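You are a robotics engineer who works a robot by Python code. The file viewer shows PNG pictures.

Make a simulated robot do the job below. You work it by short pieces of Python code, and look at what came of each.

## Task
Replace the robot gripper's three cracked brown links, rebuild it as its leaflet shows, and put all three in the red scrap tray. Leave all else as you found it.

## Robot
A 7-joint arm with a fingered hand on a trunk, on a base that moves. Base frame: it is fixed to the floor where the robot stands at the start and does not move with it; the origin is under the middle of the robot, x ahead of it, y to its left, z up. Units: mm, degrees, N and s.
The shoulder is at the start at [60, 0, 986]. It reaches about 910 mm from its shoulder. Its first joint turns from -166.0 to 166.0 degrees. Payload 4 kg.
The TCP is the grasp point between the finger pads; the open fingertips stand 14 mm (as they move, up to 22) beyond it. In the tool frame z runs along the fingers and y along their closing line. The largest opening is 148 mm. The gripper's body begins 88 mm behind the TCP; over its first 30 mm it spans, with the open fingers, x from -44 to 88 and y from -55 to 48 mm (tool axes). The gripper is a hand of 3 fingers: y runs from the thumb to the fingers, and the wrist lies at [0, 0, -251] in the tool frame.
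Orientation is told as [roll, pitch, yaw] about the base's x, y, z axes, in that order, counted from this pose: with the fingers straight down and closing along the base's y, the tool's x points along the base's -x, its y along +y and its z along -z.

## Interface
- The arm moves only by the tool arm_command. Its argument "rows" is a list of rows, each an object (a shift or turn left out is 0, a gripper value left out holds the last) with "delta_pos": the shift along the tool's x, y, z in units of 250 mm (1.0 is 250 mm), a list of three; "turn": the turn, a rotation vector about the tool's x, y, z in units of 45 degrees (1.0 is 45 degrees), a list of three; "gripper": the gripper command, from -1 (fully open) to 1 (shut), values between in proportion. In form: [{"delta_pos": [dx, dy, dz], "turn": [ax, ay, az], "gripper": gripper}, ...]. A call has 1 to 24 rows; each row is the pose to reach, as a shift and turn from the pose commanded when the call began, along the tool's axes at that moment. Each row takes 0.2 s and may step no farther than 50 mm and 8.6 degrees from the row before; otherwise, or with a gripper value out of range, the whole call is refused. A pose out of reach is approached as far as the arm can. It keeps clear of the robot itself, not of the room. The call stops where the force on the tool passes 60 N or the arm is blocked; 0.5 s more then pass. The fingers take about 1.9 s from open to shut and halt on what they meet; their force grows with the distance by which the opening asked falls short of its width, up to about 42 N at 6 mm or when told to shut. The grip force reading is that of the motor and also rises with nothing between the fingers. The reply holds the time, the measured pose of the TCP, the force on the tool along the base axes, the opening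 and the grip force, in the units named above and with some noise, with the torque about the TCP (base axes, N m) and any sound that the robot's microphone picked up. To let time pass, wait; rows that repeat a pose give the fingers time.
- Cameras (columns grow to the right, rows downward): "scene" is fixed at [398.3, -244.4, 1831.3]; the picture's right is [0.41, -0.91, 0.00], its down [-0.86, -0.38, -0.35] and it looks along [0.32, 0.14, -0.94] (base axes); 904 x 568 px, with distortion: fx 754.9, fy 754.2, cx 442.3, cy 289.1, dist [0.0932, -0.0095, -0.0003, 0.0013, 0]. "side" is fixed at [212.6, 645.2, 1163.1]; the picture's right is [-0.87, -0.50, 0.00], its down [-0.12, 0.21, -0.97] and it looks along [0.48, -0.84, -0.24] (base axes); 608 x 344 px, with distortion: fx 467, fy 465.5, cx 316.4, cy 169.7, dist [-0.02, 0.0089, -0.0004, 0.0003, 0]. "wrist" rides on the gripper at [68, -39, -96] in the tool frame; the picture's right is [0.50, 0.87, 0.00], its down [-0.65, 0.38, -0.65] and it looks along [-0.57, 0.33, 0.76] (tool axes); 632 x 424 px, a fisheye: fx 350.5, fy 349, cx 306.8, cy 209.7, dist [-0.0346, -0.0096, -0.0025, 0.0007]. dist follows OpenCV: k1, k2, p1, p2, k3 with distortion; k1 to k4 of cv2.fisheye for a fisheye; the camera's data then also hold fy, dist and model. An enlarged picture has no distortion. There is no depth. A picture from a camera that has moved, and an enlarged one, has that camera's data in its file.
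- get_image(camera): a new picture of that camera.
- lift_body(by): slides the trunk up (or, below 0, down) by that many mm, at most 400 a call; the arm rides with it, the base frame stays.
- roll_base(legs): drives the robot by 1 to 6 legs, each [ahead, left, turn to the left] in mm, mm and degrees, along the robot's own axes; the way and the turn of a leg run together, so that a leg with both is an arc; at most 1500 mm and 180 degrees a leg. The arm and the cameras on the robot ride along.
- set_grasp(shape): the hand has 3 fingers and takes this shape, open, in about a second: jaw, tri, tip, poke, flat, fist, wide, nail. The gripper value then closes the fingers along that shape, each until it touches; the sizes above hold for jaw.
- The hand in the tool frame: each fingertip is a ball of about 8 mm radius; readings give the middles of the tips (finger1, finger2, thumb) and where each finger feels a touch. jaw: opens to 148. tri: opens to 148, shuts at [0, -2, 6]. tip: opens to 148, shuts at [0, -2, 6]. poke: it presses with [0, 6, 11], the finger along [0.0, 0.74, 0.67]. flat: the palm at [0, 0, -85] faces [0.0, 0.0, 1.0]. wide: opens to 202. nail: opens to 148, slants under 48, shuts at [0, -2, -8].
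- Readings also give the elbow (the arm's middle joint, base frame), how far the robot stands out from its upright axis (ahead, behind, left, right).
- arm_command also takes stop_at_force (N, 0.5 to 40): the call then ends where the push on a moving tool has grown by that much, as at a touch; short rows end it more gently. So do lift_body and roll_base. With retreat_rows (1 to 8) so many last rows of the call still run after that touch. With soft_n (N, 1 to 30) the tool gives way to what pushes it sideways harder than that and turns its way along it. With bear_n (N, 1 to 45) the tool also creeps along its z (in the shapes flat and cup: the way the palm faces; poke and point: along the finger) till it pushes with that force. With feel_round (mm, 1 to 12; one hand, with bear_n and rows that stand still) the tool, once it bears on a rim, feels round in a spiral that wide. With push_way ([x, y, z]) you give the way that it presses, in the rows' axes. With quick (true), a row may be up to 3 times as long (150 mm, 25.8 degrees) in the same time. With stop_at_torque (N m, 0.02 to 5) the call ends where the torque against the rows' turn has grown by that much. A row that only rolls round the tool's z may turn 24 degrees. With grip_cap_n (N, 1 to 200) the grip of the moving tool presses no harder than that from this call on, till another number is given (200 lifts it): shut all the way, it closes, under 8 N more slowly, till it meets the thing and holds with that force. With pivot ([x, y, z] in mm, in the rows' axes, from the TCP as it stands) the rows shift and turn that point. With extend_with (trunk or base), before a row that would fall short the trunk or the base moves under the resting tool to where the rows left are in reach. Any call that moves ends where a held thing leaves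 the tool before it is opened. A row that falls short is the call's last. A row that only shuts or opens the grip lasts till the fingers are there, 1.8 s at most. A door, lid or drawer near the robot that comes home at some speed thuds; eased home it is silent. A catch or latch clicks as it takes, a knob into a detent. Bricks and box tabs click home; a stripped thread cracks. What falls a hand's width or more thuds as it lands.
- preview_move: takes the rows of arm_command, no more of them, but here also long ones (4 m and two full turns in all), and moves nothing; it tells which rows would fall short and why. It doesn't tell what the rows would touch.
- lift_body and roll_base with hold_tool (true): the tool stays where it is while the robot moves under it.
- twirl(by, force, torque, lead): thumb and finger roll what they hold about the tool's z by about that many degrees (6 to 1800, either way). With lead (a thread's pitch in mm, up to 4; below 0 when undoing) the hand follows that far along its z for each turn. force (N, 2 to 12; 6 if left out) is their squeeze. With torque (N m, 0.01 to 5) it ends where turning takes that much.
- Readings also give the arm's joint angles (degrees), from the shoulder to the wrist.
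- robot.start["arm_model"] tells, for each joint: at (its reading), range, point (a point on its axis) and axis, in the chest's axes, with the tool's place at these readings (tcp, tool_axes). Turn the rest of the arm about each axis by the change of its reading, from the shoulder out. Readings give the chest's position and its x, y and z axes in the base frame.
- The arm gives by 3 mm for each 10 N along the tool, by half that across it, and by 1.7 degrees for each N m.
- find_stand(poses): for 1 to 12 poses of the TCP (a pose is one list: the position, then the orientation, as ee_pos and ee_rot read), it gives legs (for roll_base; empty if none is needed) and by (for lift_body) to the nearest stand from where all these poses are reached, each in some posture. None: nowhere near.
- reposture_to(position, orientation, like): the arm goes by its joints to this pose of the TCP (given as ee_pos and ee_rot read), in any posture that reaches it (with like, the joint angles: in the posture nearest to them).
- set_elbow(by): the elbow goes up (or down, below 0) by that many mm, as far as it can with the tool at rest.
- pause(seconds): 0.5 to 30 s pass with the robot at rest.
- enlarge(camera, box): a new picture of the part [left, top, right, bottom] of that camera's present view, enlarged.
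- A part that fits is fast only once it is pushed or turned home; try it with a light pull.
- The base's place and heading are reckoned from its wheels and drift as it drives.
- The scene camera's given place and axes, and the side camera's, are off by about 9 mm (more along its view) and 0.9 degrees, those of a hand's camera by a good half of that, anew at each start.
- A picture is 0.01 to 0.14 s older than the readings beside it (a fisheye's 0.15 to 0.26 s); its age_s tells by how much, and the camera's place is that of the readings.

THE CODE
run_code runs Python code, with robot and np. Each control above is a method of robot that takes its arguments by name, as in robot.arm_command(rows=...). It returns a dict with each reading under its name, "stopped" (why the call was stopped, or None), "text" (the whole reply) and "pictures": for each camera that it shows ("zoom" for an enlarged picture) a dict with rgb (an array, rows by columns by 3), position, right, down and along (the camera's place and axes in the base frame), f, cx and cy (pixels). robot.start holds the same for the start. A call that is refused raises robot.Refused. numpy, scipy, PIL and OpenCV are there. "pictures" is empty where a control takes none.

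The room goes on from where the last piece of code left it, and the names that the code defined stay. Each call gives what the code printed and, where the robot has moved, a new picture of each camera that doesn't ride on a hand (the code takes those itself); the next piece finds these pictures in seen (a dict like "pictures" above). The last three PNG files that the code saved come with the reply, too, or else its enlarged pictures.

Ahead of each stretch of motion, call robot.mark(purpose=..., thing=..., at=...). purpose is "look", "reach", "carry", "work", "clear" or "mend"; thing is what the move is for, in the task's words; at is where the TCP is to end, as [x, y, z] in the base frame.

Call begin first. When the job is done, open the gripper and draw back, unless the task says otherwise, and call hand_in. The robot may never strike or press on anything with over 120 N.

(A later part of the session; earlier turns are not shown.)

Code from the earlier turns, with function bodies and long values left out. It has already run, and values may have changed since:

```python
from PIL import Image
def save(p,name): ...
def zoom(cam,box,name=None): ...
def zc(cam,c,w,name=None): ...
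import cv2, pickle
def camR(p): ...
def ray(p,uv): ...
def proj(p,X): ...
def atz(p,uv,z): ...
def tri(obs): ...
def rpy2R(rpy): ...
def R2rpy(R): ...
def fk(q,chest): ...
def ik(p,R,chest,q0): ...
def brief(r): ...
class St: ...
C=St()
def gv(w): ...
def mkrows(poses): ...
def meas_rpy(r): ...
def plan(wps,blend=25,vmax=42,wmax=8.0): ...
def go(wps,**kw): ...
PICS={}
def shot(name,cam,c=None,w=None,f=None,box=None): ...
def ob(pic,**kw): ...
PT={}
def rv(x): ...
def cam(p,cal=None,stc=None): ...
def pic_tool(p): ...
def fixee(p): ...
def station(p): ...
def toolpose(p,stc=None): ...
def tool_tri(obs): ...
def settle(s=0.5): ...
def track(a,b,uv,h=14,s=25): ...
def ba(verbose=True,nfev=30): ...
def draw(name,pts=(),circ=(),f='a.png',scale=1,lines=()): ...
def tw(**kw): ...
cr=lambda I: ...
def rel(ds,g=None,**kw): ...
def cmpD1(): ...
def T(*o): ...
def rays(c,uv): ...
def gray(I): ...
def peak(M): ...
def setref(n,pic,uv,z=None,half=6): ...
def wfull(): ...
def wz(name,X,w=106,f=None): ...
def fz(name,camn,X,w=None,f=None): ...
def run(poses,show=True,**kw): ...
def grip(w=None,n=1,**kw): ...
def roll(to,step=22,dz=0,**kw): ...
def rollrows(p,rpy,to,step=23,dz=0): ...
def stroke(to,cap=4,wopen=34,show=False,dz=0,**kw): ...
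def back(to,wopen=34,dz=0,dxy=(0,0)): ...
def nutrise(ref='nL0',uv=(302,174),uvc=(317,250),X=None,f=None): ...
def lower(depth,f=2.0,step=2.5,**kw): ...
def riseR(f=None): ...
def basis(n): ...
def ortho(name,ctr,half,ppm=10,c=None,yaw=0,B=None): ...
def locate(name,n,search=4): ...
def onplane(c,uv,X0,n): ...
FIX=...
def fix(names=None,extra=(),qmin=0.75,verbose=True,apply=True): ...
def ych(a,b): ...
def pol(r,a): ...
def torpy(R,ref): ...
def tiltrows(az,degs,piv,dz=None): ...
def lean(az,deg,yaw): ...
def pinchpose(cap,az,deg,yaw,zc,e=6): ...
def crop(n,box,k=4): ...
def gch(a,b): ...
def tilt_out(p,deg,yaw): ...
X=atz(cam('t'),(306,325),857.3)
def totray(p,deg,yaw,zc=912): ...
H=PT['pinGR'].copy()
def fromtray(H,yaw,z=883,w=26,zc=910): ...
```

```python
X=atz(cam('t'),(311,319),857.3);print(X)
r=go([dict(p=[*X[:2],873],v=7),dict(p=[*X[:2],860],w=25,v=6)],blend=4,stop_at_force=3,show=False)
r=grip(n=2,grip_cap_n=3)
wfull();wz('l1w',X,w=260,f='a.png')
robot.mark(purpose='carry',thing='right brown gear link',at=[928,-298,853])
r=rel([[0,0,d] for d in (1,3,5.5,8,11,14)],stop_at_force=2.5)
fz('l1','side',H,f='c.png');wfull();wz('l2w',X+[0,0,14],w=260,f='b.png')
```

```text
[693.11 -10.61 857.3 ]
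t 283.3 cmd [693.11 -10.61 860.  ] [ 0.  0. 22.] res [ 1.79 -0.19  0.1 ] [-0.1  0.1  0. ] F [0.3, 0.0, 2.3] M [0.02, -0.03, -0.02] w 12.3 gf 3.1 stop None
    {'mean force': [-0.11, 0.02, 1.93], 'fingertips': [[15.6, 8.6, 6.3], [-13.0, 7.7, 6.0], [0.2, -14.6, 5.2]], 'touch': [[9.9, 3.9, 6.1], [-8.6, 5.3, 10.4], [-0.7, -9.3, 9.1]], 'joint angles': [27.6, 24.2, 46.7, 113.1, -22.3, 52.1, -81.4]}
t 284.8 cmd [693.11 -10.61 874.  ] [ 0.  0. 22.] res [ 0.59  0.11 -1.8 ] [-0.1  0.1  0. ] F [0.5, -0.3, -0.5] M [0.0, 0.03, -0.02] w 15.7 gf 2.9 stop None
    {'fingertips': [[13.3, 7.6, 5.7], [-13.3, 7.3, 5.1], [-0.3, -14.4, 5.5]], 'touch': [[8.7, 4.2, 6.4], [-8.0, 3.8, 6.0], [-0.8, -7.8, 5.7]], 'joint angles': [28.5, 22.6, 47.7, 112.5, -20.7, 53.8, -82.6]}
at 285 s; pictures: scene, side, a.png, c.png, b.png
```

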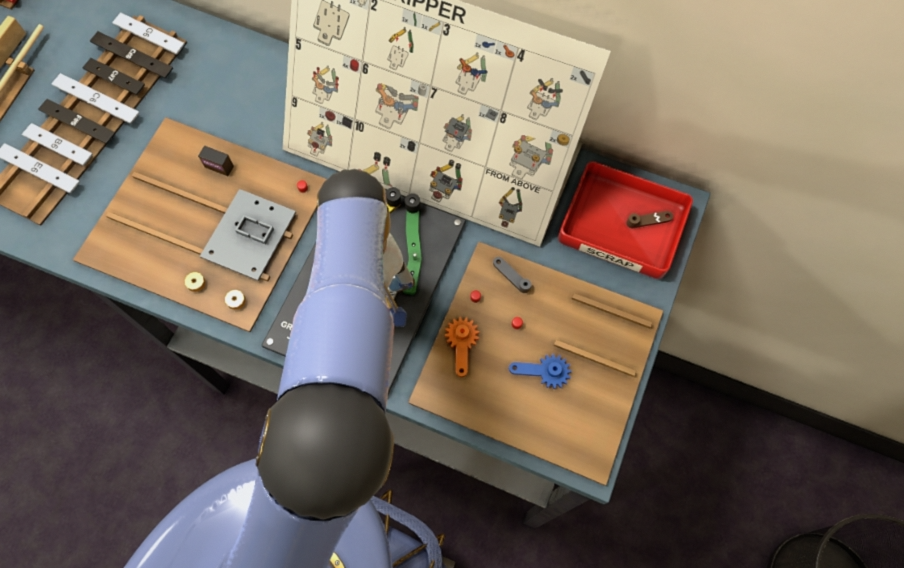

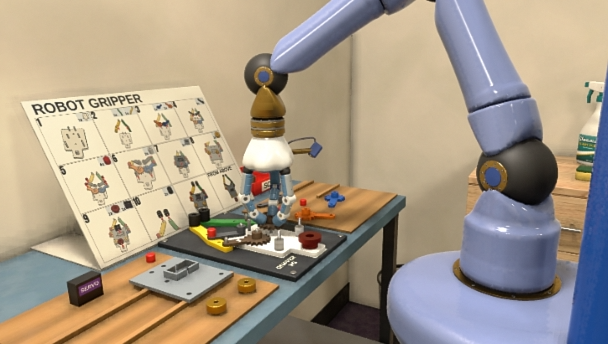

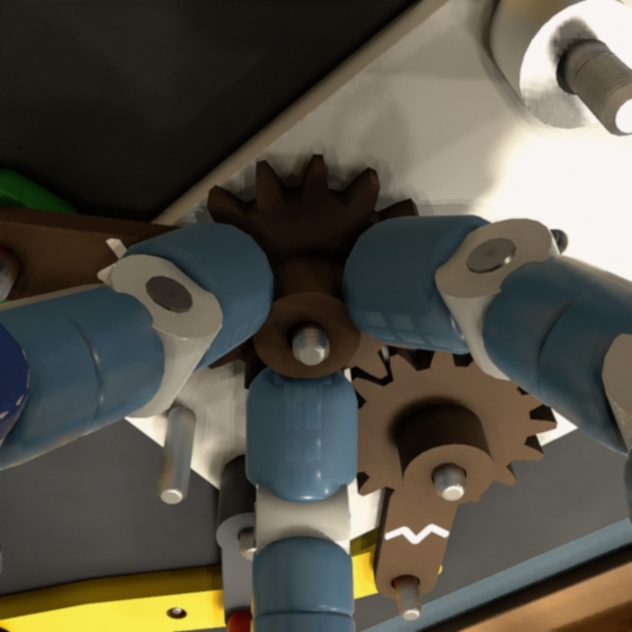

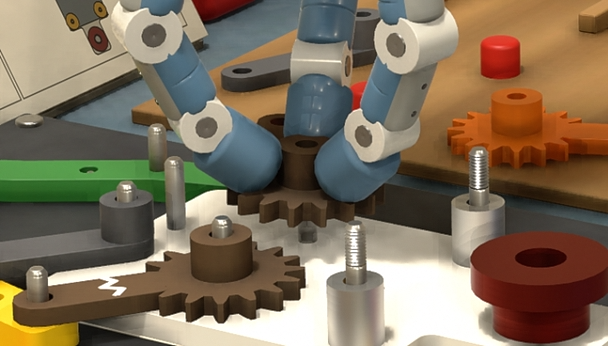

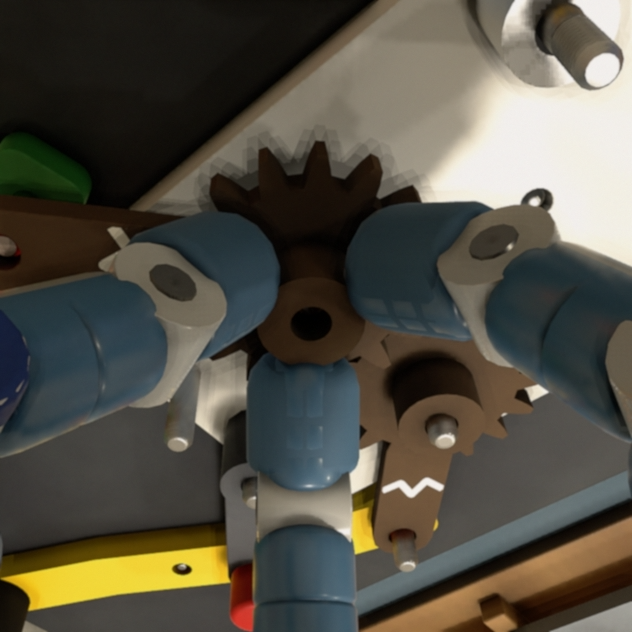

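```python
shot('t0','scene',f='a.png');shot('t1','wrist',f='b.png');fz('t2','side',np.array([705,-15,860.]),110,f='c.png')
```

```text
at 285 s; pictures: a.png, b.png, c.png
```

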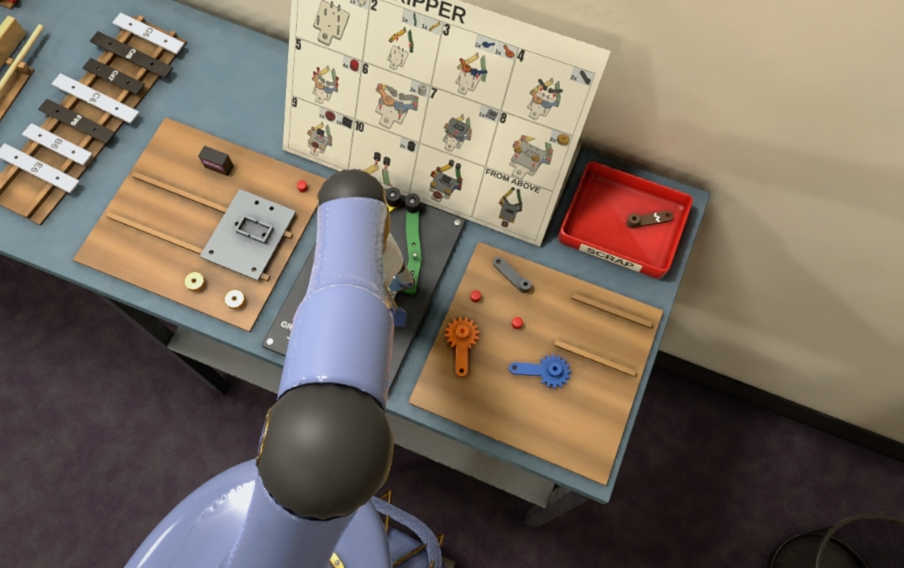

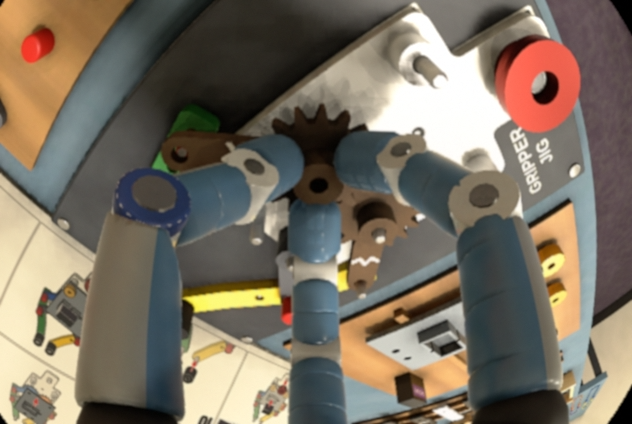

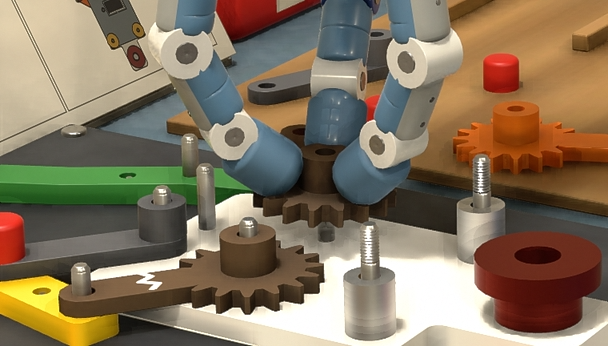

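```python
robot.mark(purpose='carry',thing='cracked brown gear link (right) to the red scrap tray',at=[928,-298,851])
r=totray([928,-298,848],11,-28)
fz('t1','scene',np.array([950,-290,840.]),150,f='a.png');shot('t2','wrist',f='b.png')
```

```text
18 every row is in reach
fingertips at the last pose, as now bent (base frame): [[922.0, -285.0, 847.0], [945.0, -298.0, 853.0], [923.0, -310.0, 850.0]]
t 288.9 cmd [ 928. -298.  856.] [  1.83 -10.85 -28.17] res [ 0.2 -0.2  0.8] [ 0.07 -0.25 -0.03] F [-0.5, 0.0, 1.4] M [0.03, -0.1, 0.04] w 15.7 gf 3.7 stop None
    {'fingertips': [[14.3, 7.3, 6.4], [-13.3, 7.3, 5.1], [0.3, -14.7, 7.0]], 'touch': [[8.6, 2.2, 5.9], [-10.7, 4.7, 11.0], [-0.4, -7.7, 4.6]], 'joint angles': [28.7, 56.3, 24.7, 50.9, -22.9, 65.3, -70.7]}
at 289 s; pictures: scene, side, a.png, b.png
```

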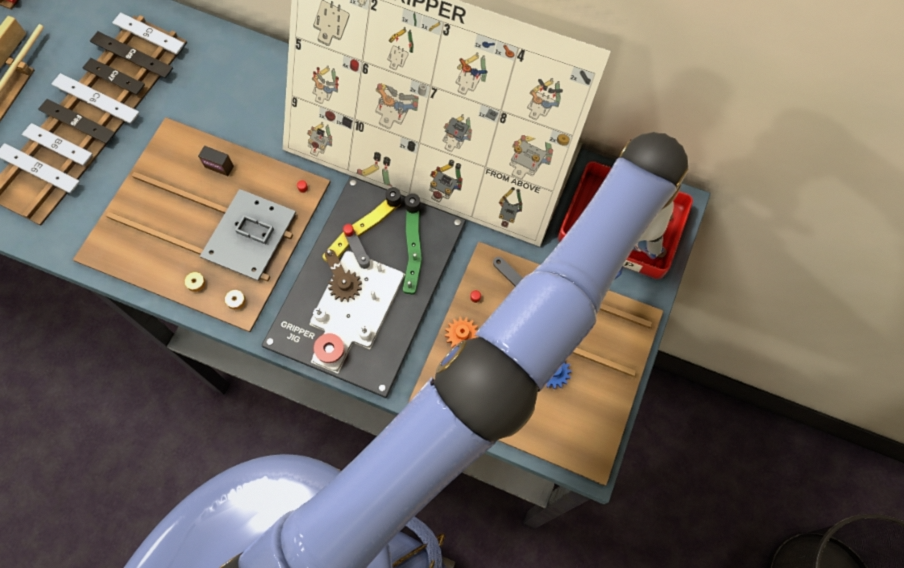

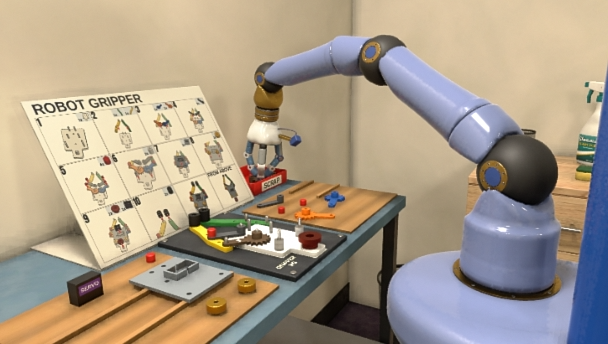

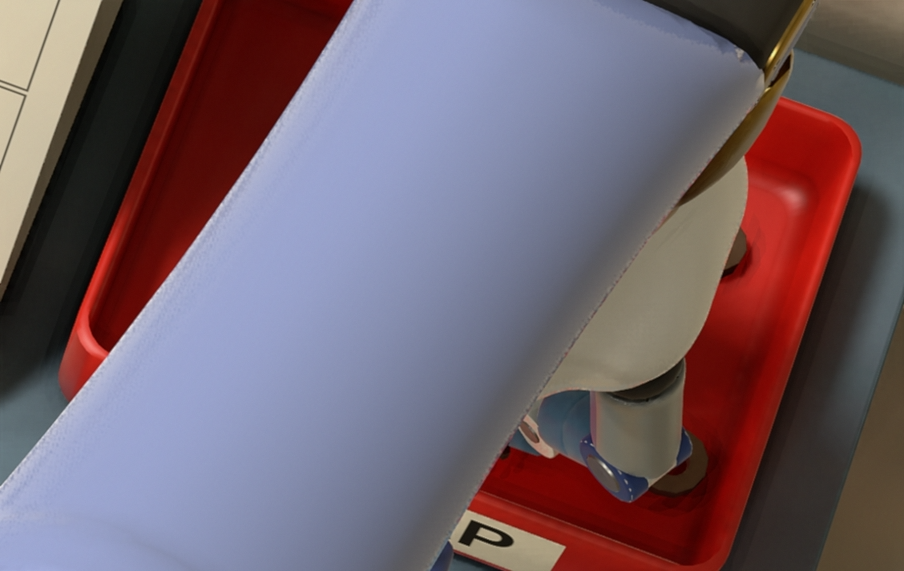

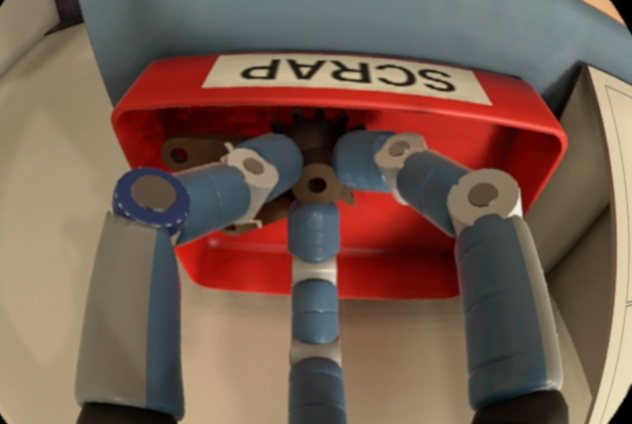

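```python
r=lower(7,f=1.6,step=2.4)
robot.mark(purpose='clear',thing='cracked brown gear link (right)',at=[924,-297,902])
r=grip(24,n=1)
shot('t2','wrist',f='b.png')
```

```text
t 289.8 cmd [ 928. -298.  856.] [  1.83 -10.85 -28.17] res [0.7 0.1 0.5] [ 0.07 -0.25 -0.03] F [-0.6, 0.4, 1.3] M [-0.01, 0.02, 0.0] w 15.8 gf 2.6 stop stopped in row 2: the force on the tool changed by as much as was asked; the commanded pose now lies on the row's line, as far along as the tool got
    {'fingertips': [[14.3, 7.3, 6.4], [-12.3, 6.6, 4.8], [0.3, -14.7, 7.0]], 'touch': [[9.7, 2.4, 6.0], [-9.2, 6.1, 8.9], [0.3, -8.9, 5.2]], 'joint angles': [28.6, 56.5, 24.7, 50.5, -22.9, 65.4, -70.7]}
t 290.8 cmd [ 928. -298.  856.] [  1.83 -10.85 -28.17] res [0.7 0.1 0.1] [ 0.07 -0.15  0.07] F [-0.1, 0.7, 0.2] M [-0.02, 0.01, 0.02] w 22.3 gf 0.0 stop None
    {'mean force': [-0.26, -0.03, 0.45], 'fingertips': [[16.5, 8.7, 6.0], [-14.5, 7.8, 5.2], [0.3, -19.1, 6.2]], 'joint angles': [28.6, 56.6, 24.6, 50.4, -22.9, 65.4, -70.7]}
at 291 s; pictures: scene, side, b.png
```

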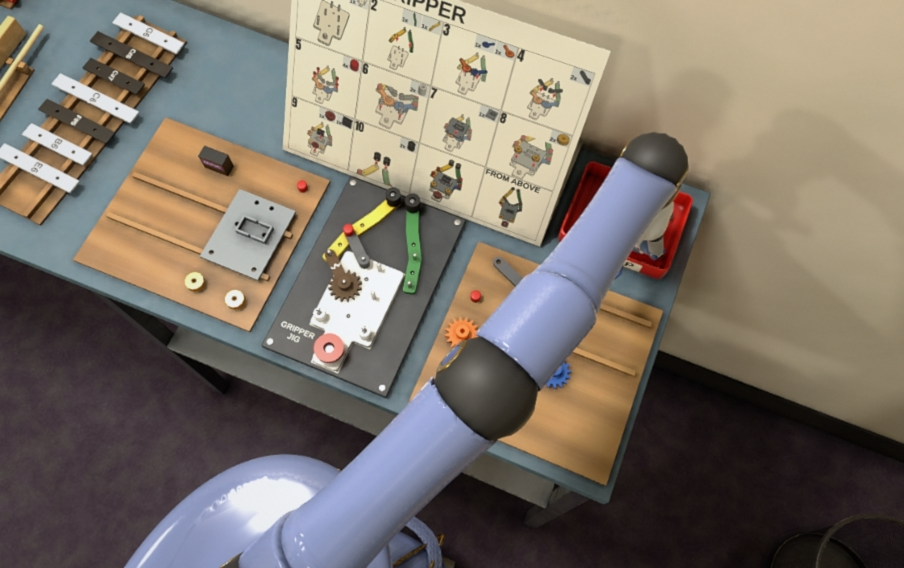

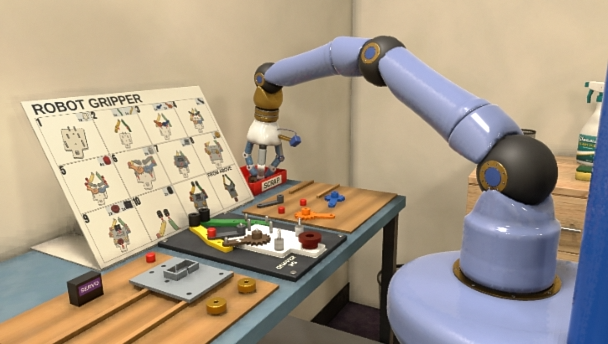

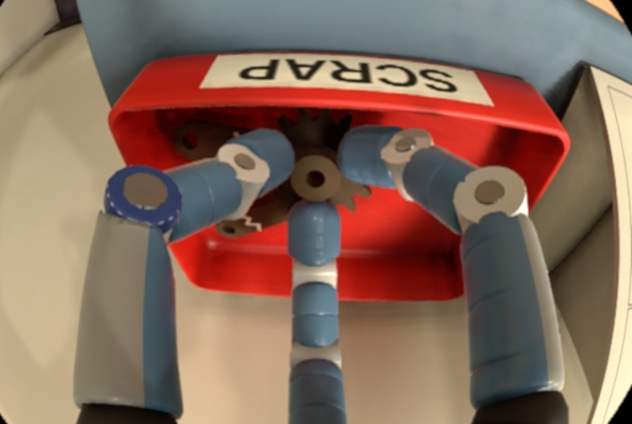

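```python
robot.mark(purpose='reach',thing='cracked brown gear link (left)',at=[691.8,33.7,860])
r=fromtray(PT['pinGL'],30)
settle();fix()
wz('t1',PT['pinGL'],140,f='a.png');fz('t2','side',np.array([705,35,860.]),110,f='b.png');fz('t3','scene',np.array([950,-290,840.]),150,f='c.png')
```

```text
t 294.3 cmd [691.81  33.71 883.  ] [ 0.  0. 30.] res [ 1.09  0.69 -2.4 ] [-0.1  0.  -0.1] F [-0.5, -0.1, 0.7] M [0.01, 0.03, 0.01] w 24.5 gf 0.0 stop None
    {'fingertips': [[18.0, 9.9, 5.9], [-18.0, 11.6, 6.0], [-0.2, -19.6, 6.3]], 'joint angles': [21.6, 23.2, 47.4, 109.9, -20.7, 55.7, -84.6]}
pause: pos [692.9, 34.2, 880.8] [-0.1, 0.0, 30.0] res [ 1.09  0.49 -2.2 ] F [0.1, 0.7, -0.1] M [0.02, 0.01, 0.01] w 24.5 0.1 [[18.0, 9.9, 5.9], [-18.0, 11.6, 6.0], [-0.2, -19.6, 6.3]]
fix [692.71  33.23 881.9 ] [-0.15 -0.03 30.01] sd [0.25 0.21 0.28] cmd [691.81  33.71 883.  ] [ 0.  0. 30.] corr [-0.13 -0.63  0.37  0.   -0.05  0.01]
    [('txtG', 0.99, 0.1), ('txtR', 0.99, 0.1), ('txtJ', 1.0, 0.1), ('rFL', 0.91, 0.2), ('rRL', 0.94, 0.5), ('lf5', 0.99, 0.1)]
at 295 s; pictures: scene, side, a.png, b.png, c.png
```

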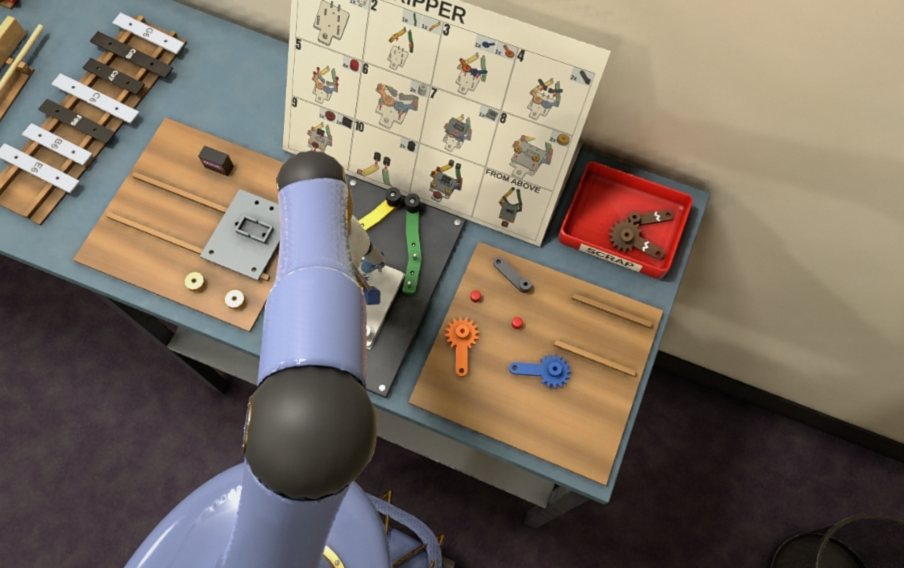

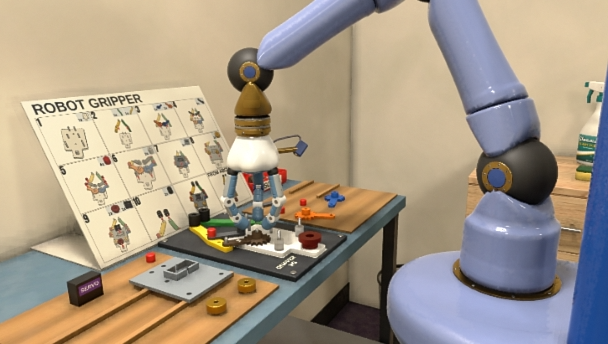

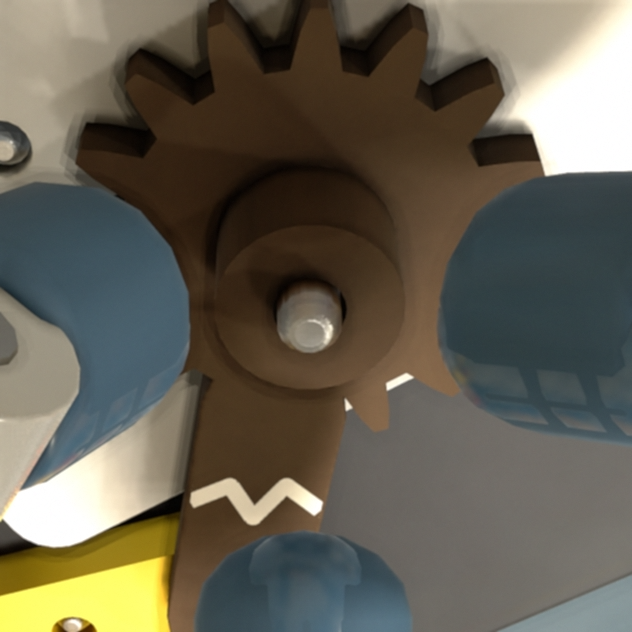

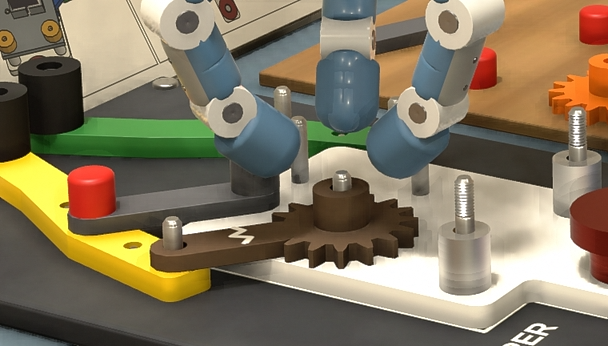

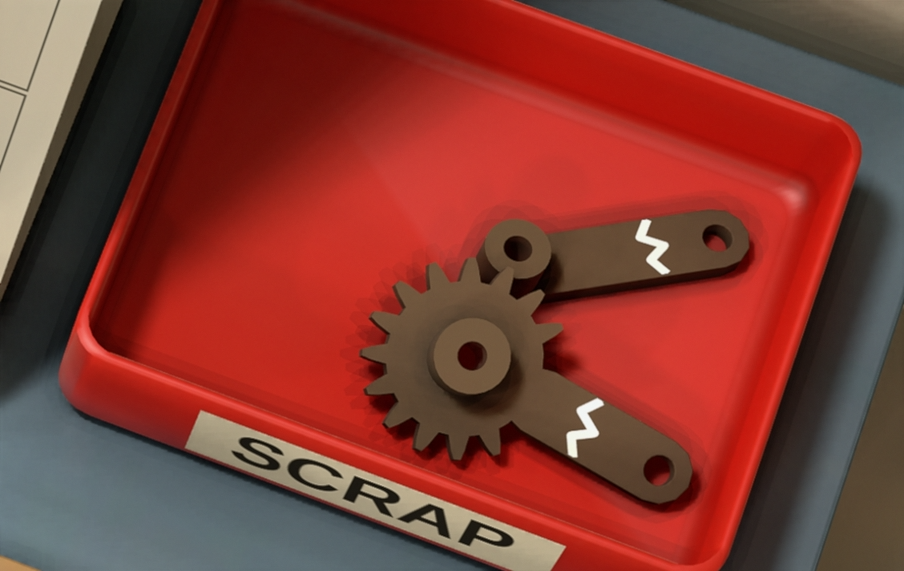

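```python
X,e=T('t1',(310,333),'t2',(342,172));print(X,e, atz(cam('t1'),(310,333),861.6))
hub=atz(cam('t1'),(310,307),857.3);print('hub',hub)
print('pinYr side',atz(cam('t2'),(172,218),854.2))
```

```text
[691.9   33.35 862.34] [0.05, 0.05] [692.15  33.81 861.6 ]
hub [692.01  33.77 857.3 ]
pinYr side [726.96  74.24 854.2 ]
at 295 s; pictures: none, as the robot has not moved
```

```python
r=go([dict(p=[692.0,33.7,872],yaw=30,v=8,b=2),dict(p=[692.0,33.7,860],v=6)],stop_at_force=4)
if not r['stopped']:
    r=grip(None,n=2,grip_cap_n=3)
    robot.mark(purpose='carry',thing='cracked brown gear link (left) to the red scrap tray',at=[946,-250,851])
    r=rel([[0,0,3],[0,0,7],[0,0,11],[0,0,14]],stop_at_force=5)
fz('t2','side',np.array([705,35,860.]),110,f='b.png');shot('t1','wrist',f='a.png')
```

```text
t 296.3 cmd [692.   33.7 860. ] [ 0.  0. 30.] res [ 1.1  0.1 -0.7] [-0.2 -0.1  0.1] F [-0.5, 1.0, -0.2] M [-0.01, 0.04, -0.01] w 24.7 gf 0.2 stop None
    {'fingertips': [[18.0, 9.9, 5.9], [-18.0, 11.6, 6.0], [-0.2, -19.6, 6.3]], 'touch': [[16.0, 11.3, 15.0], None, None], 'joint angles': [20.4, 25.2, 45.9, 111.5, -22.7, 52.6, -83.1]}
t 297.5 cmd [692.   33.7 860. ] [ 0.  0. 30.] res [ 0.8  0.2 -0.7] [-0.1  0.   0. ] F [-0.7, -0.3, -0.4] M [0.0, 0.02, 0.01] w 13.7 gf 3.3 stop None
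    {'mean force': [-0.37, -0.14, 0.64], 'fingertips': [[13.2, 6.7, 6.3], [-14.0, 7.8, 5.9], [0.0, -14.3, 5.8]], 'touch': [[7.4, 5.3, 5.9], [-9.1, 4.9, 5.7], [-1.1, -7.3, 6.3]], 'joint angles': [20.4, 25.2, 45.9, 111.6, -22.8, 52.6, -83.1]}
t 298.8 cmd [692.   33.7 874. ] [ 0.  0. 30.] res [-0.8 -0.6 -0.2] [-0.2  0.  -0.2] F [-0.1, -0.7, 0.1] M [0.0, 0.01, 0.0] w 13.2 gf 3.3 stop None
    {'fingertips': [[13.2, 6.7, 6.3], [-14.0, 7.8, 5.9], [0.0, -14.3, 5.8]], 'touch': [[6.8, 4.8, 6.2], [-9.1, 4.0, 6.2], [-0.6, -6.9, 4.9]], 'joint angles': [21.4, 23.6, 46.9, 110.7, -21.1, 54.6, -84.3]}
at 299 s; pictures: scene, side, b.png, a.png
```

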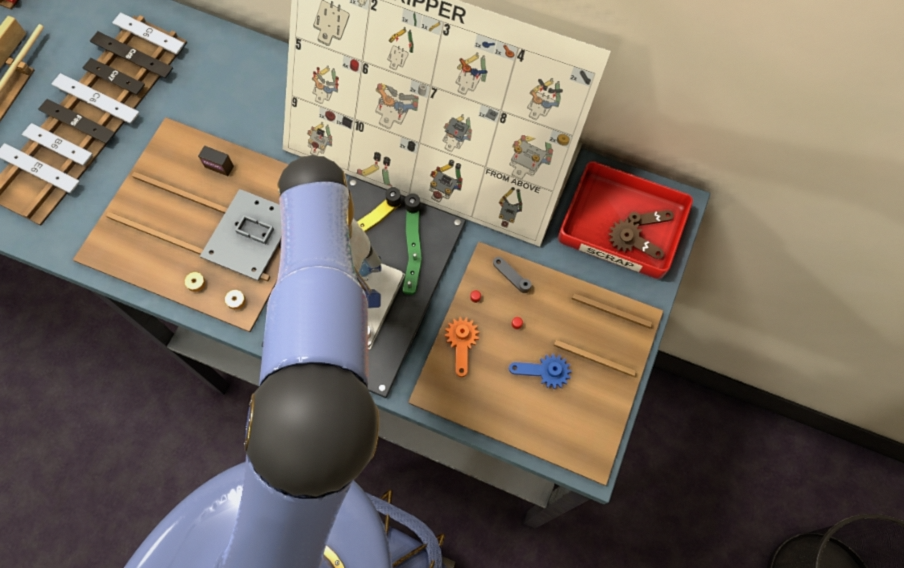

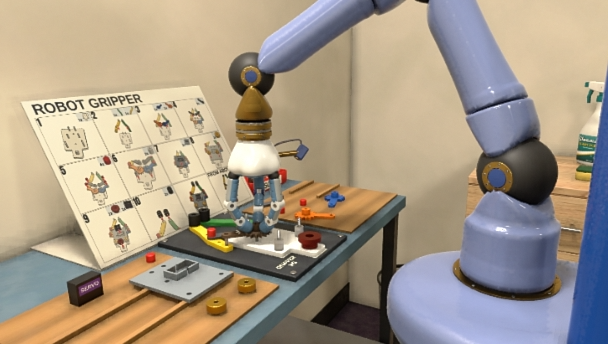

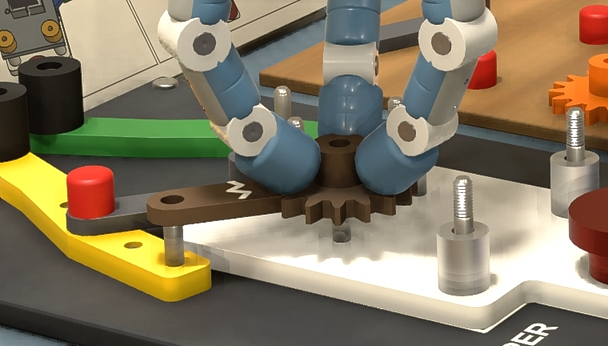

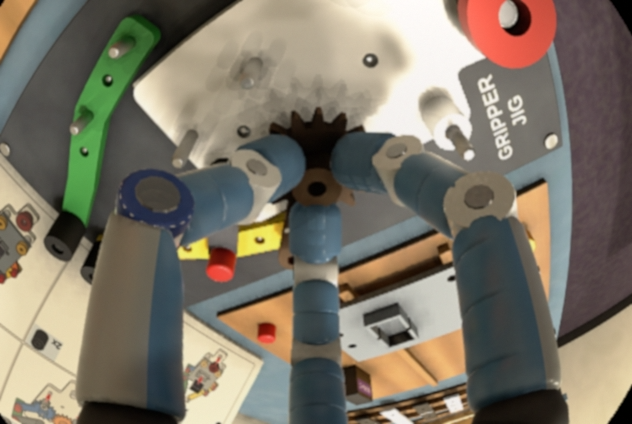

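```python
c=cam('t3')
print('gear hub',atz(c,(471,356),846),'plain hub',atz(c,(517,248),843),'gear hole',atz(c,(659,470),832))
for uv in [(95,345),(215,0),(800,195),(700,560),(130,352)]: print(uv,atz(c,uv,857),atz(c,uv,826))
def totray2(p,E,zc=912,dry=False):
    e0=C.rpy.copy();mid=np.array([815,-235,zc+4]);Em=e0+(E-e0)*0.45
    wps=[dict(p=C.p+[0,0,886.5-C.p[2]],v=5,b=2),dict(p=[C.p[0],C.p[1],zc],v=16,b=14),dict(p=mid,rpy=Em,b=60),dict(p=[p[0]-4,p[1]-1,zc-6],rpy=E,b=25),dict(p=[p[0],p[1],p[2]+8],rpy=E,v=14)]
    ps=plan(wps);print(len(ps),robot.preview_move(rows=mkrows(ps[:24]))['text'][:200])
    if dry: return ps
    return go(wps)
ps=totray2([944,-250,848],lean(195,12,0),dry=True)
for p,a,g in ps: print(p,a)
H=np.array([944,-250,835.])
draw('t3',circ=[(H,24),(H+pol(53,21),8)],f='a.png')
```

```text
gear hub [ 930.55 -298.97  846.  ] plain hub [ 963.87 -299.53  843.  ] gear hole [ 928.51 -350.68  832.  ]
(95, 345) [ 890.3  -216.93  857.  ] [ 905.88 -215.94  826.  ]
(215, 0) [ 988.57 -209.79  857.  ] [1007.26 -208.58  826.  ]
(800, 195) [ 997.47 -355.53  857.  ] [1016.44 -358.92  826.  ]
(700, 560) [ 897.67 -364.11  857.  ] [ 913.49 -367.78  826.  ]
(130, 352) [ 892.05 -225.08  857.  ] [ 907.69 -224.35  826.  ]
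18 every row is in reach
fingertips at the last pose, as now bent (base frame): [[933.0, -242.0, 849.0], [959.0, -241.0, 854.0], [945.0, -263.0, 850.0]]
[692.    33.7  875.65] [ 0.  0. 30.]
[692.    33.7  880.19] [ 0.  0. 30.]
[692.    33.7  885.29] [ 0.  0. 30.]
[692.    33.7  899.72] [ 0. -0. 30.]
[701.62  12.68 912.31] [ 0.11 -0.41 28.93]
[718.95 -25.17 912.88] [ 0.31 -1.14 27.01]
[736.27 -63.01 913.44] [ 0.51 -1.88 25.09]
[ 753.59 -100.85  914.  ] [ 0.71 -2.61 23.17]
[ 770.91 -138.69  914.57] [ 0.91 -3.34 21.25]
[ 788.24 -176.54  915.13] [ 1.11 -4.08 19.32]
[ 810.41 -211.51  915.11] [ 1.38 -5.08 16.72]
[ 844.4  -234.91  913.44] [ 1.83 -6.73 12.39]
[ 884.77 -243.93  910.42] [ 2.38 -8.77  7.05]
[ 924.94 -249.04  906.04] [  2.94 -10.81   1.7 ]
[ 940.94 -250.57  887.8 ] [  3.14 -11.56  -0.25]
[ 942.62 -250.35  873.28] [  3.15 -11.59  -0.32]
[ 943.63 -250.09  860.61] [  3.15 -11.59  -0.32]
[ 944. -250.  856.] [  3.15 -11.59  -0.32]
at 299 s; pictures: scene, side, a.png
```

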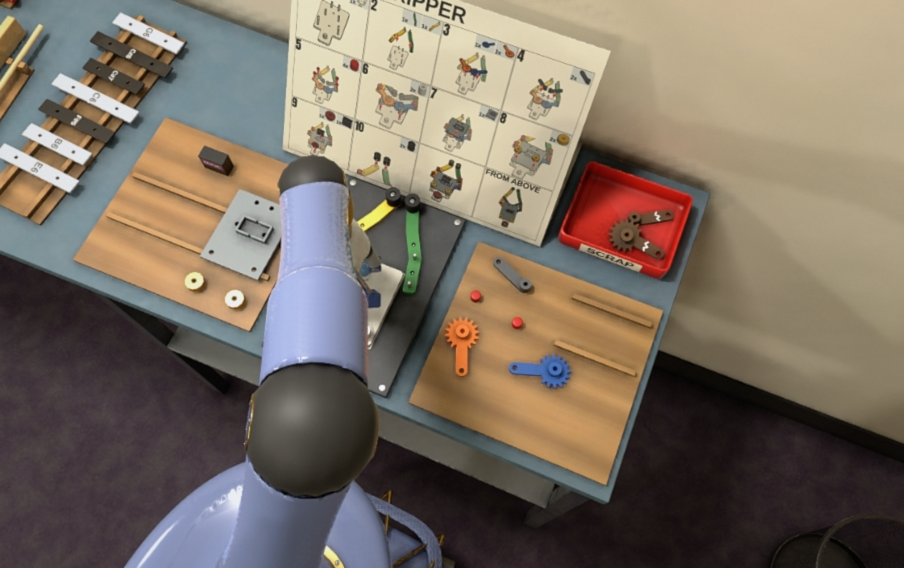

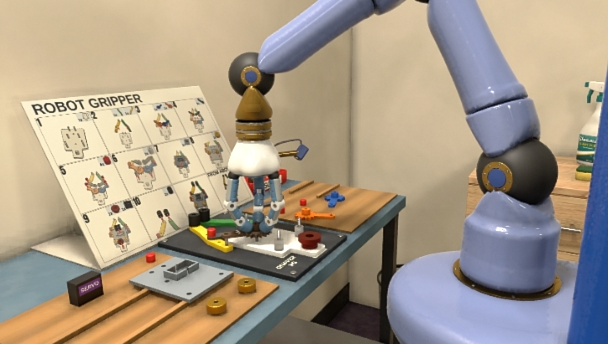

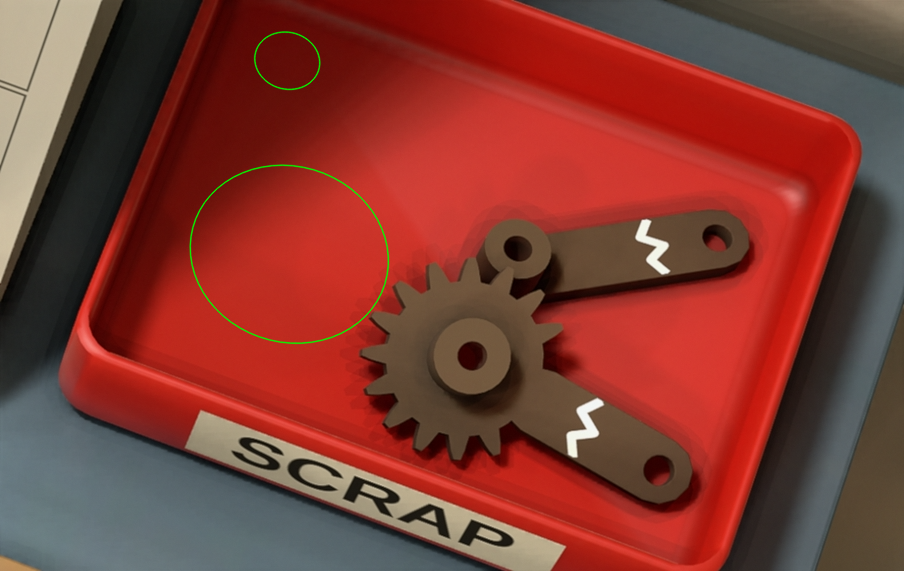

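```python
robot.mark(purpose='carry',thing='cracked brown gear link (left) to the red scrap tray',at=[938,-249,851])
E=lean(195,12,0);p=np.array([938,-249,848.]);zc=912;e0=C.rpy.copy()
r=go([dict(p=C.p+[0,0,886.5-C.p[2]],v=5,b=2),dict(p=[C.p[0],C.p[1],zc],v=16,b=14),dict(p=[805,-250,zc+4],rpy=e0+(E-e0)*0.5,b=60),dict(p=[p[0]-4,p[1]-3,zc-6],rpy=E,b=25),dict(p=[p[0],p[1],p[2]+8],rpy=E,v=14)])
shot('t2','wrist',f='b.png')
```

```text
t 303.1 cmd [ 938. -249.  856.] [  3.15 -11.59  -0.32] res [ 0.5  1.4 -0.6] [-0.25  0.09  0.12] F [-0.3, 0.0, -0.4] M [0.02, 0.02, 0.02] w 12.7 gf 3.0 stop None
    {'fingertips': [[12.4, 6.8, 6.7], [-14.0, 7.8, 5.9], [0.0, -14.3, 5.8]], 'touch': [[6.0, 5.4, 5.7], [-8.4, 4.4, 5.9], [-1.4, -7.7, 6.3]], 'joint angles': [29.2, 57.3, 31.1, 51.4, -22.2, 65.7, -96.3]}
at 303 s; pictures: scene, side, b.png
```

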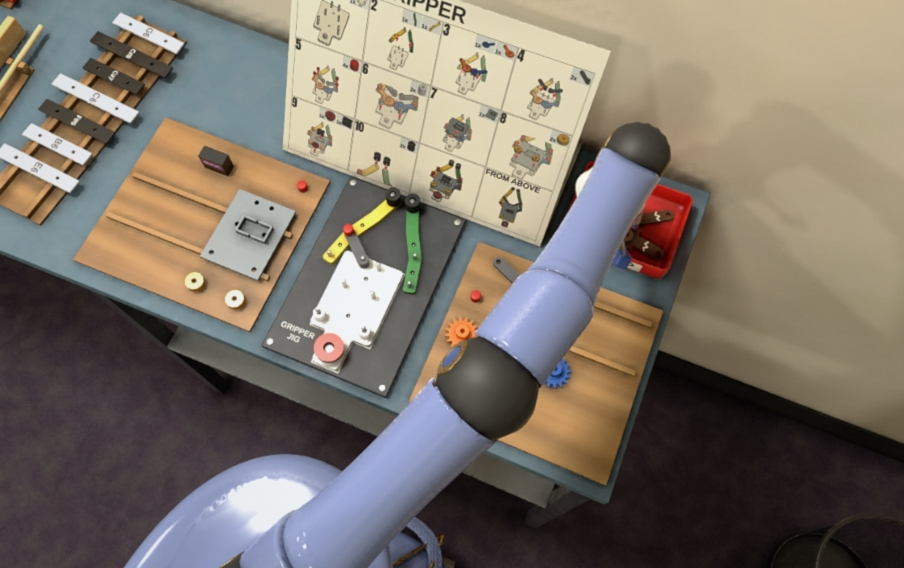

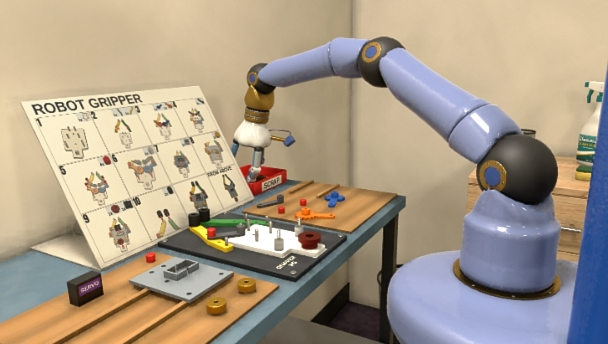

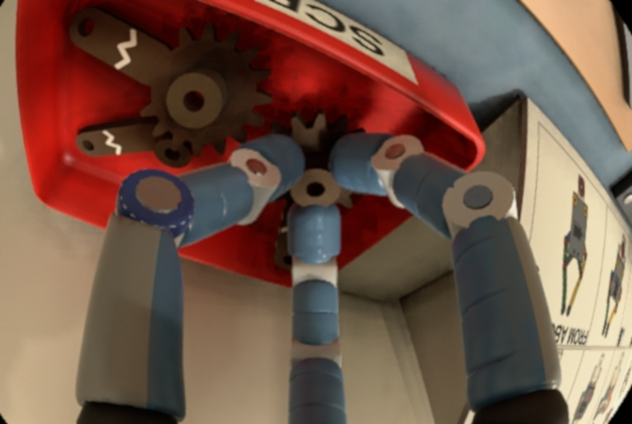

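```python
r=lower(6,f=1.6,step=2)
robot.mark(purpose='clear',thing='cracked brown gear link (left)',at=[934,-252,902])
r=grip(24,n=1)
shot('t2','wrist',f='a.png')
shot('S20','scene',(372,268),150,f='b.png')
shot('L34','scene',(510,85),170,f='c.png')
fz('D20','side',np.array([712,50,850.]),101);fz('D21','side',np.array([735,-20,850.]),101)
```

```text
t 304.1 cmd [ 938. -249.  850.] [  3.15 -11.59  -0.32] res [0.  0.  0.1] [-0.25  0.09  0.12] F [-0.4, 0.5, 0.8] M [-0.03, -0.02, -0.01] w 12.7 gf 3.2 stop None
    {'fingertips': [[12.4, 6.8, 6.7], [-14.0, 7.8, 5.9], [0.0, -14.3, 5.8]], 'touch': [[6.6, 4.5, 5.0], [-9.3, 4.2, 5.6], [-1.4, -8.8, 6.2]], 'joint angles': [29.2, 57.6, 31.0, 51.8, -22.3, 65.0, -96.2]}
t 305.3 cmd [ 938. -249.  850.] [  3.15 -11.59  -0.32] res [0.  0.  0.3] [-0.25  0.09  0.12] F [0.2, -0.1, -0.7] M [0.01, -0.03, -0.02] w 23.3 gf 0.0 stop None
    {'mean force': [0.18, 0.03, -0.08], 'fingertips': [[17.6, 9.6, 6.2], [-17.8, 10.2, 5.3], [-0.8, -19.5, 5.7]], 'joint angles': [29.3, 57.6, 31.0, 51.8, -22.3, 65.0, -96.2]}
Traceback (most recent call last):
  File "code100", line 5, in <module>
    shot('S20','scene',(372,268),150,f='b.png')
    ~~~~^^^^^^^^^^^^^^^^^^^^^^^^^^^^^^^^^^^^^^^
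  File "code13", line 74, in shot
    else: p=zc(cam,c,w)
            ~~^^^^^^^^^
TypeError: 'int' object is not callable
at 305 s; pictures: scene, side, a.png
```

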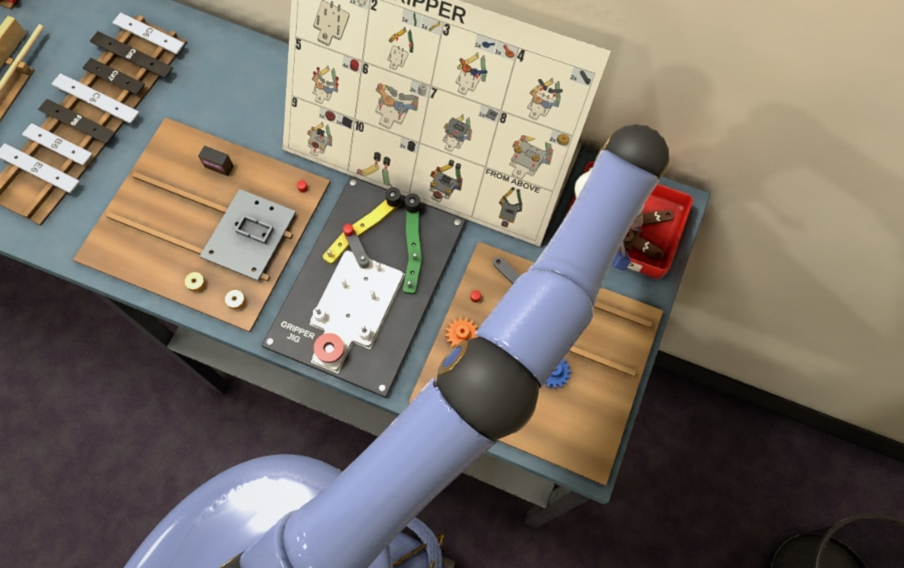

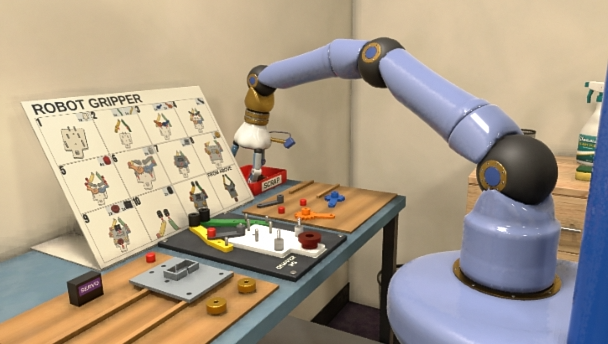

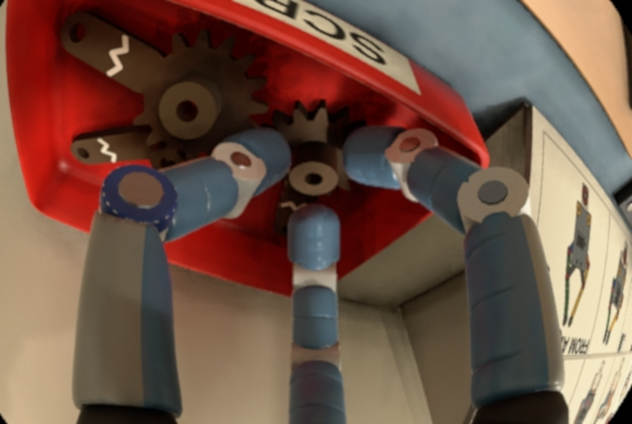

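```python
import linecache,re
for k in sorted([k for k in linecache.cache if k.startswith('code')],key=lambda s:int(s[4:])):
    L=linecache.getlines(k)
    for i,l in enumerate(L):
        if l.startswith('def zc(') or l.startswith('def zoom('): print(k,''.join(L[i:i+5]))
names=set()
for k in [k for k in linecache.cache if k.startswith('code')]:
    for l in linecache.getlines(k):
        m=re.match(r'def (\w+)',l)
        if m: names.add(m.group(1))
print(sorted(names)); print('not callable:',[n for n in names if not callable(globals().get(n))])
```

```text
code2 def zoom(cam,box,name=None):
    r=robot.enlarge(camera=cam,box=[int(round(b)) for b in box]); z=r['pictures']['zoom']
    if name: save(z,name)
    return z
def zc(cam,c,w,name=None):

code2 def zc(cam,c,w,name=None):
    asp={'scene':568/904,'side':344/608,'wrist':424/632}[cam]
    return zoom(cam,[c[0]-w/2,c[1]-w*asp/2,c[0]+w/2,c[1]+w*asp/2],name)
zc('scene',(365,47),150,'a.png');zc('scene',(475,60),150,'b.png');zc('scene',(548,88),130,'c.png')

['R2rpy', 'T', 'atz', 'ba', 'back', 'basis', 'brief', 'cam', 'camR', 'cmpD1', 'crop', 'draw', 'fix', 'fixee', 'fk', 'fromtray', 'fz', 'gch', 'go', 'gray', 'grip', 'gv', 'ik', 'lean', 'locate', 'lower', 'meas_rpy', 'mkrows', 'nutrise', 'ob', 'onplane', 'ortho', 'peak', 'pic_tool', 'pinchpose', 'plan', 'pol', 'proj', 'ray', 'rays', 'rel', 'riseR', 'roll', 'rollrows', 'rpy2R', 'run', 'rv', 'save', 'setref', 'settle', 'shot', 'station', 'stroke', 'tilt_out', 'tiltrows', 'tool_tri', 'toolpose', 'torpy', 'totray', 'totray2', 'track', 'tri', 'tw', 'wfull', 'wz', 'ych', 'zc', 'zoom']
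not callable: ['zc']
at 305 s; pictures: none, as the robot has not moved
```

```python
def zc(cam,c,w,name=None):
    asp={'scene':568/904,'side':344/608,'wrist':424/632}[cam]
    return zoom(cam,[c[0]-w/2,c[1]-w*asp/2,c[0]+w/2,c[1]+w*asp/2],name)
shot('S20','scene',(372,268),150,f='a.png')
shot('L34','scene',(510,85),170,f='b.png')
fz('D20','side',np.array([712,50,850.]),101);fz('D21','side',np.array([730,-5,850.]),101,f='c.png')
```

```text
at 305 s; pictures: a.png, b.png, c.png
```

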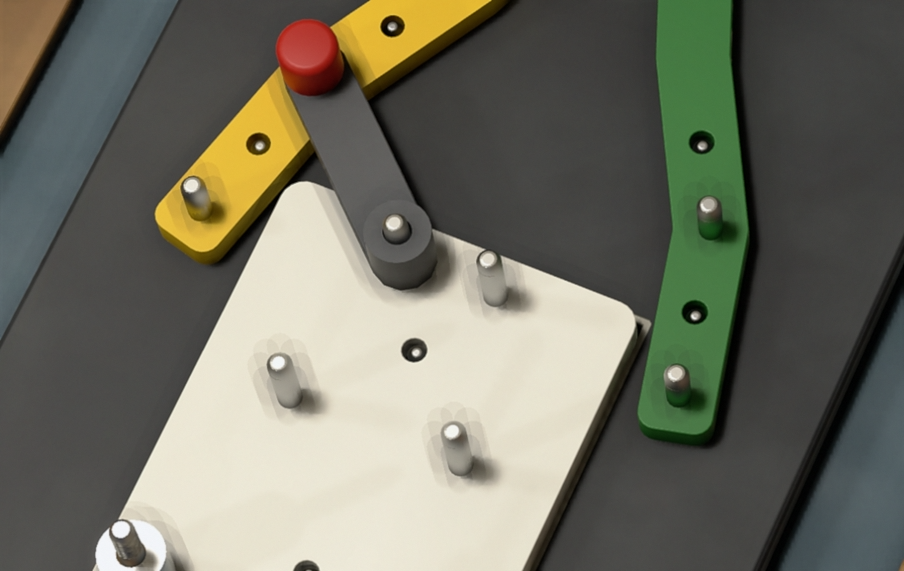

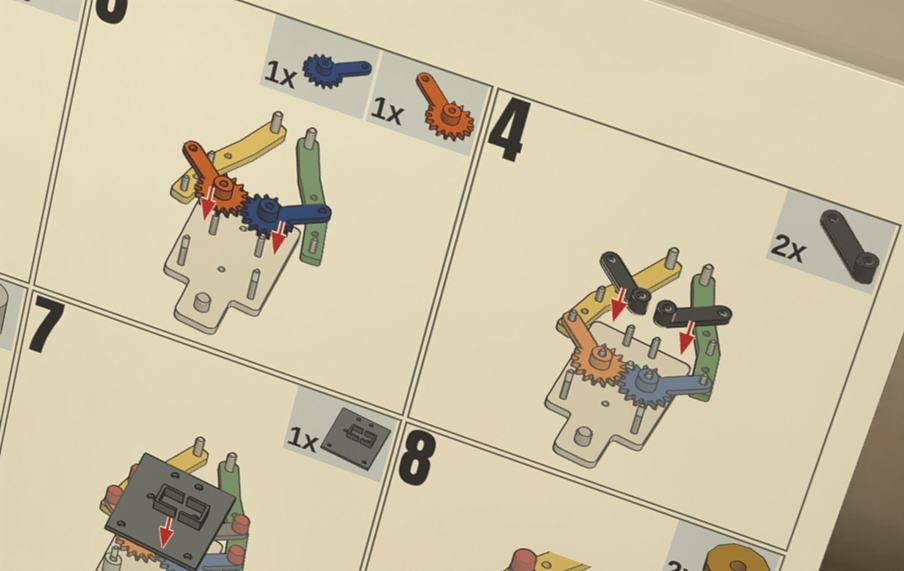

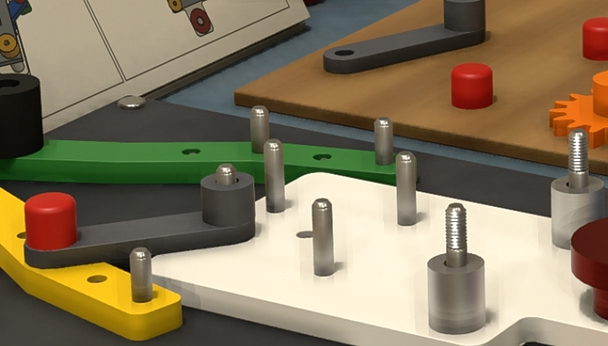

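```python
pins={'pinYr':((191.5,185),(141,249.5)),'pinGL':((277,361),(322,200.5)),'pinGR':((452,432),(406,154)),'pinLR':((488,259),(273.5,141)),'pinLL':((394,223),(226,166)),'pinGf':((709,205),(259.5,107)),'pinGr':((676,373),(383.5,119))}
def tile(items,h=24,s=6):
    ims=[]
    for nm,uv in items:
        im=np.asarray(PICS[nm]['rgb']).astype('uint8')
        M=np.array([[s,0,h*s-uv[0]*s],[0,s,h*s-uv[1]*s]],float)
        t=cv2.warpAffine(im,M,(2*h*s,2*h*s),flags=cv2.INTER_CUBIC)
        cv2.drawMarker(t,(h*s,h*s),(255,0,255),cv2.MARKER_CROSS,14,1);ims.append(t)
    return np.hstack(ims)
Image.fromarray(np.vstack([tile([('S20',v[0]) for v in pins.values()],20,4),tile([('D21',v[1]) for v in pins.values()],20,4)])).save('a.png')
for n,(a_,b_) in pins.items(): print(n,*T('S20',a_,'D21',b_),PT.get(n))
```

```text
pinYr [725.47  75.32 854.84] [0.06, 0.06] [725.81  75.73 854.28]
pinGL [692.    34.47 862.29] [0.09, 0.09] [691.81  33.71 861.68]
pinGR [693.46  -9.65 861.92] [0.09, 0.09] [693.32 -10.19 861.34]
pinLR [735.2    1.82 862.17] [0.02, 0.02] [735.04   1.28 861.54]
pinLL [734.31  25.77 862.04] [0.08, 0.08] [733.93  24.53 862.2 ]
pinGf [771.86 -37.24 854.64] [0.09, 0.09] [771.71 -36.78 853.58]
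pinGr [730.37 -48.45 854.44] [0.01, 0.01] None
at 305 s; pictures: a.png
```

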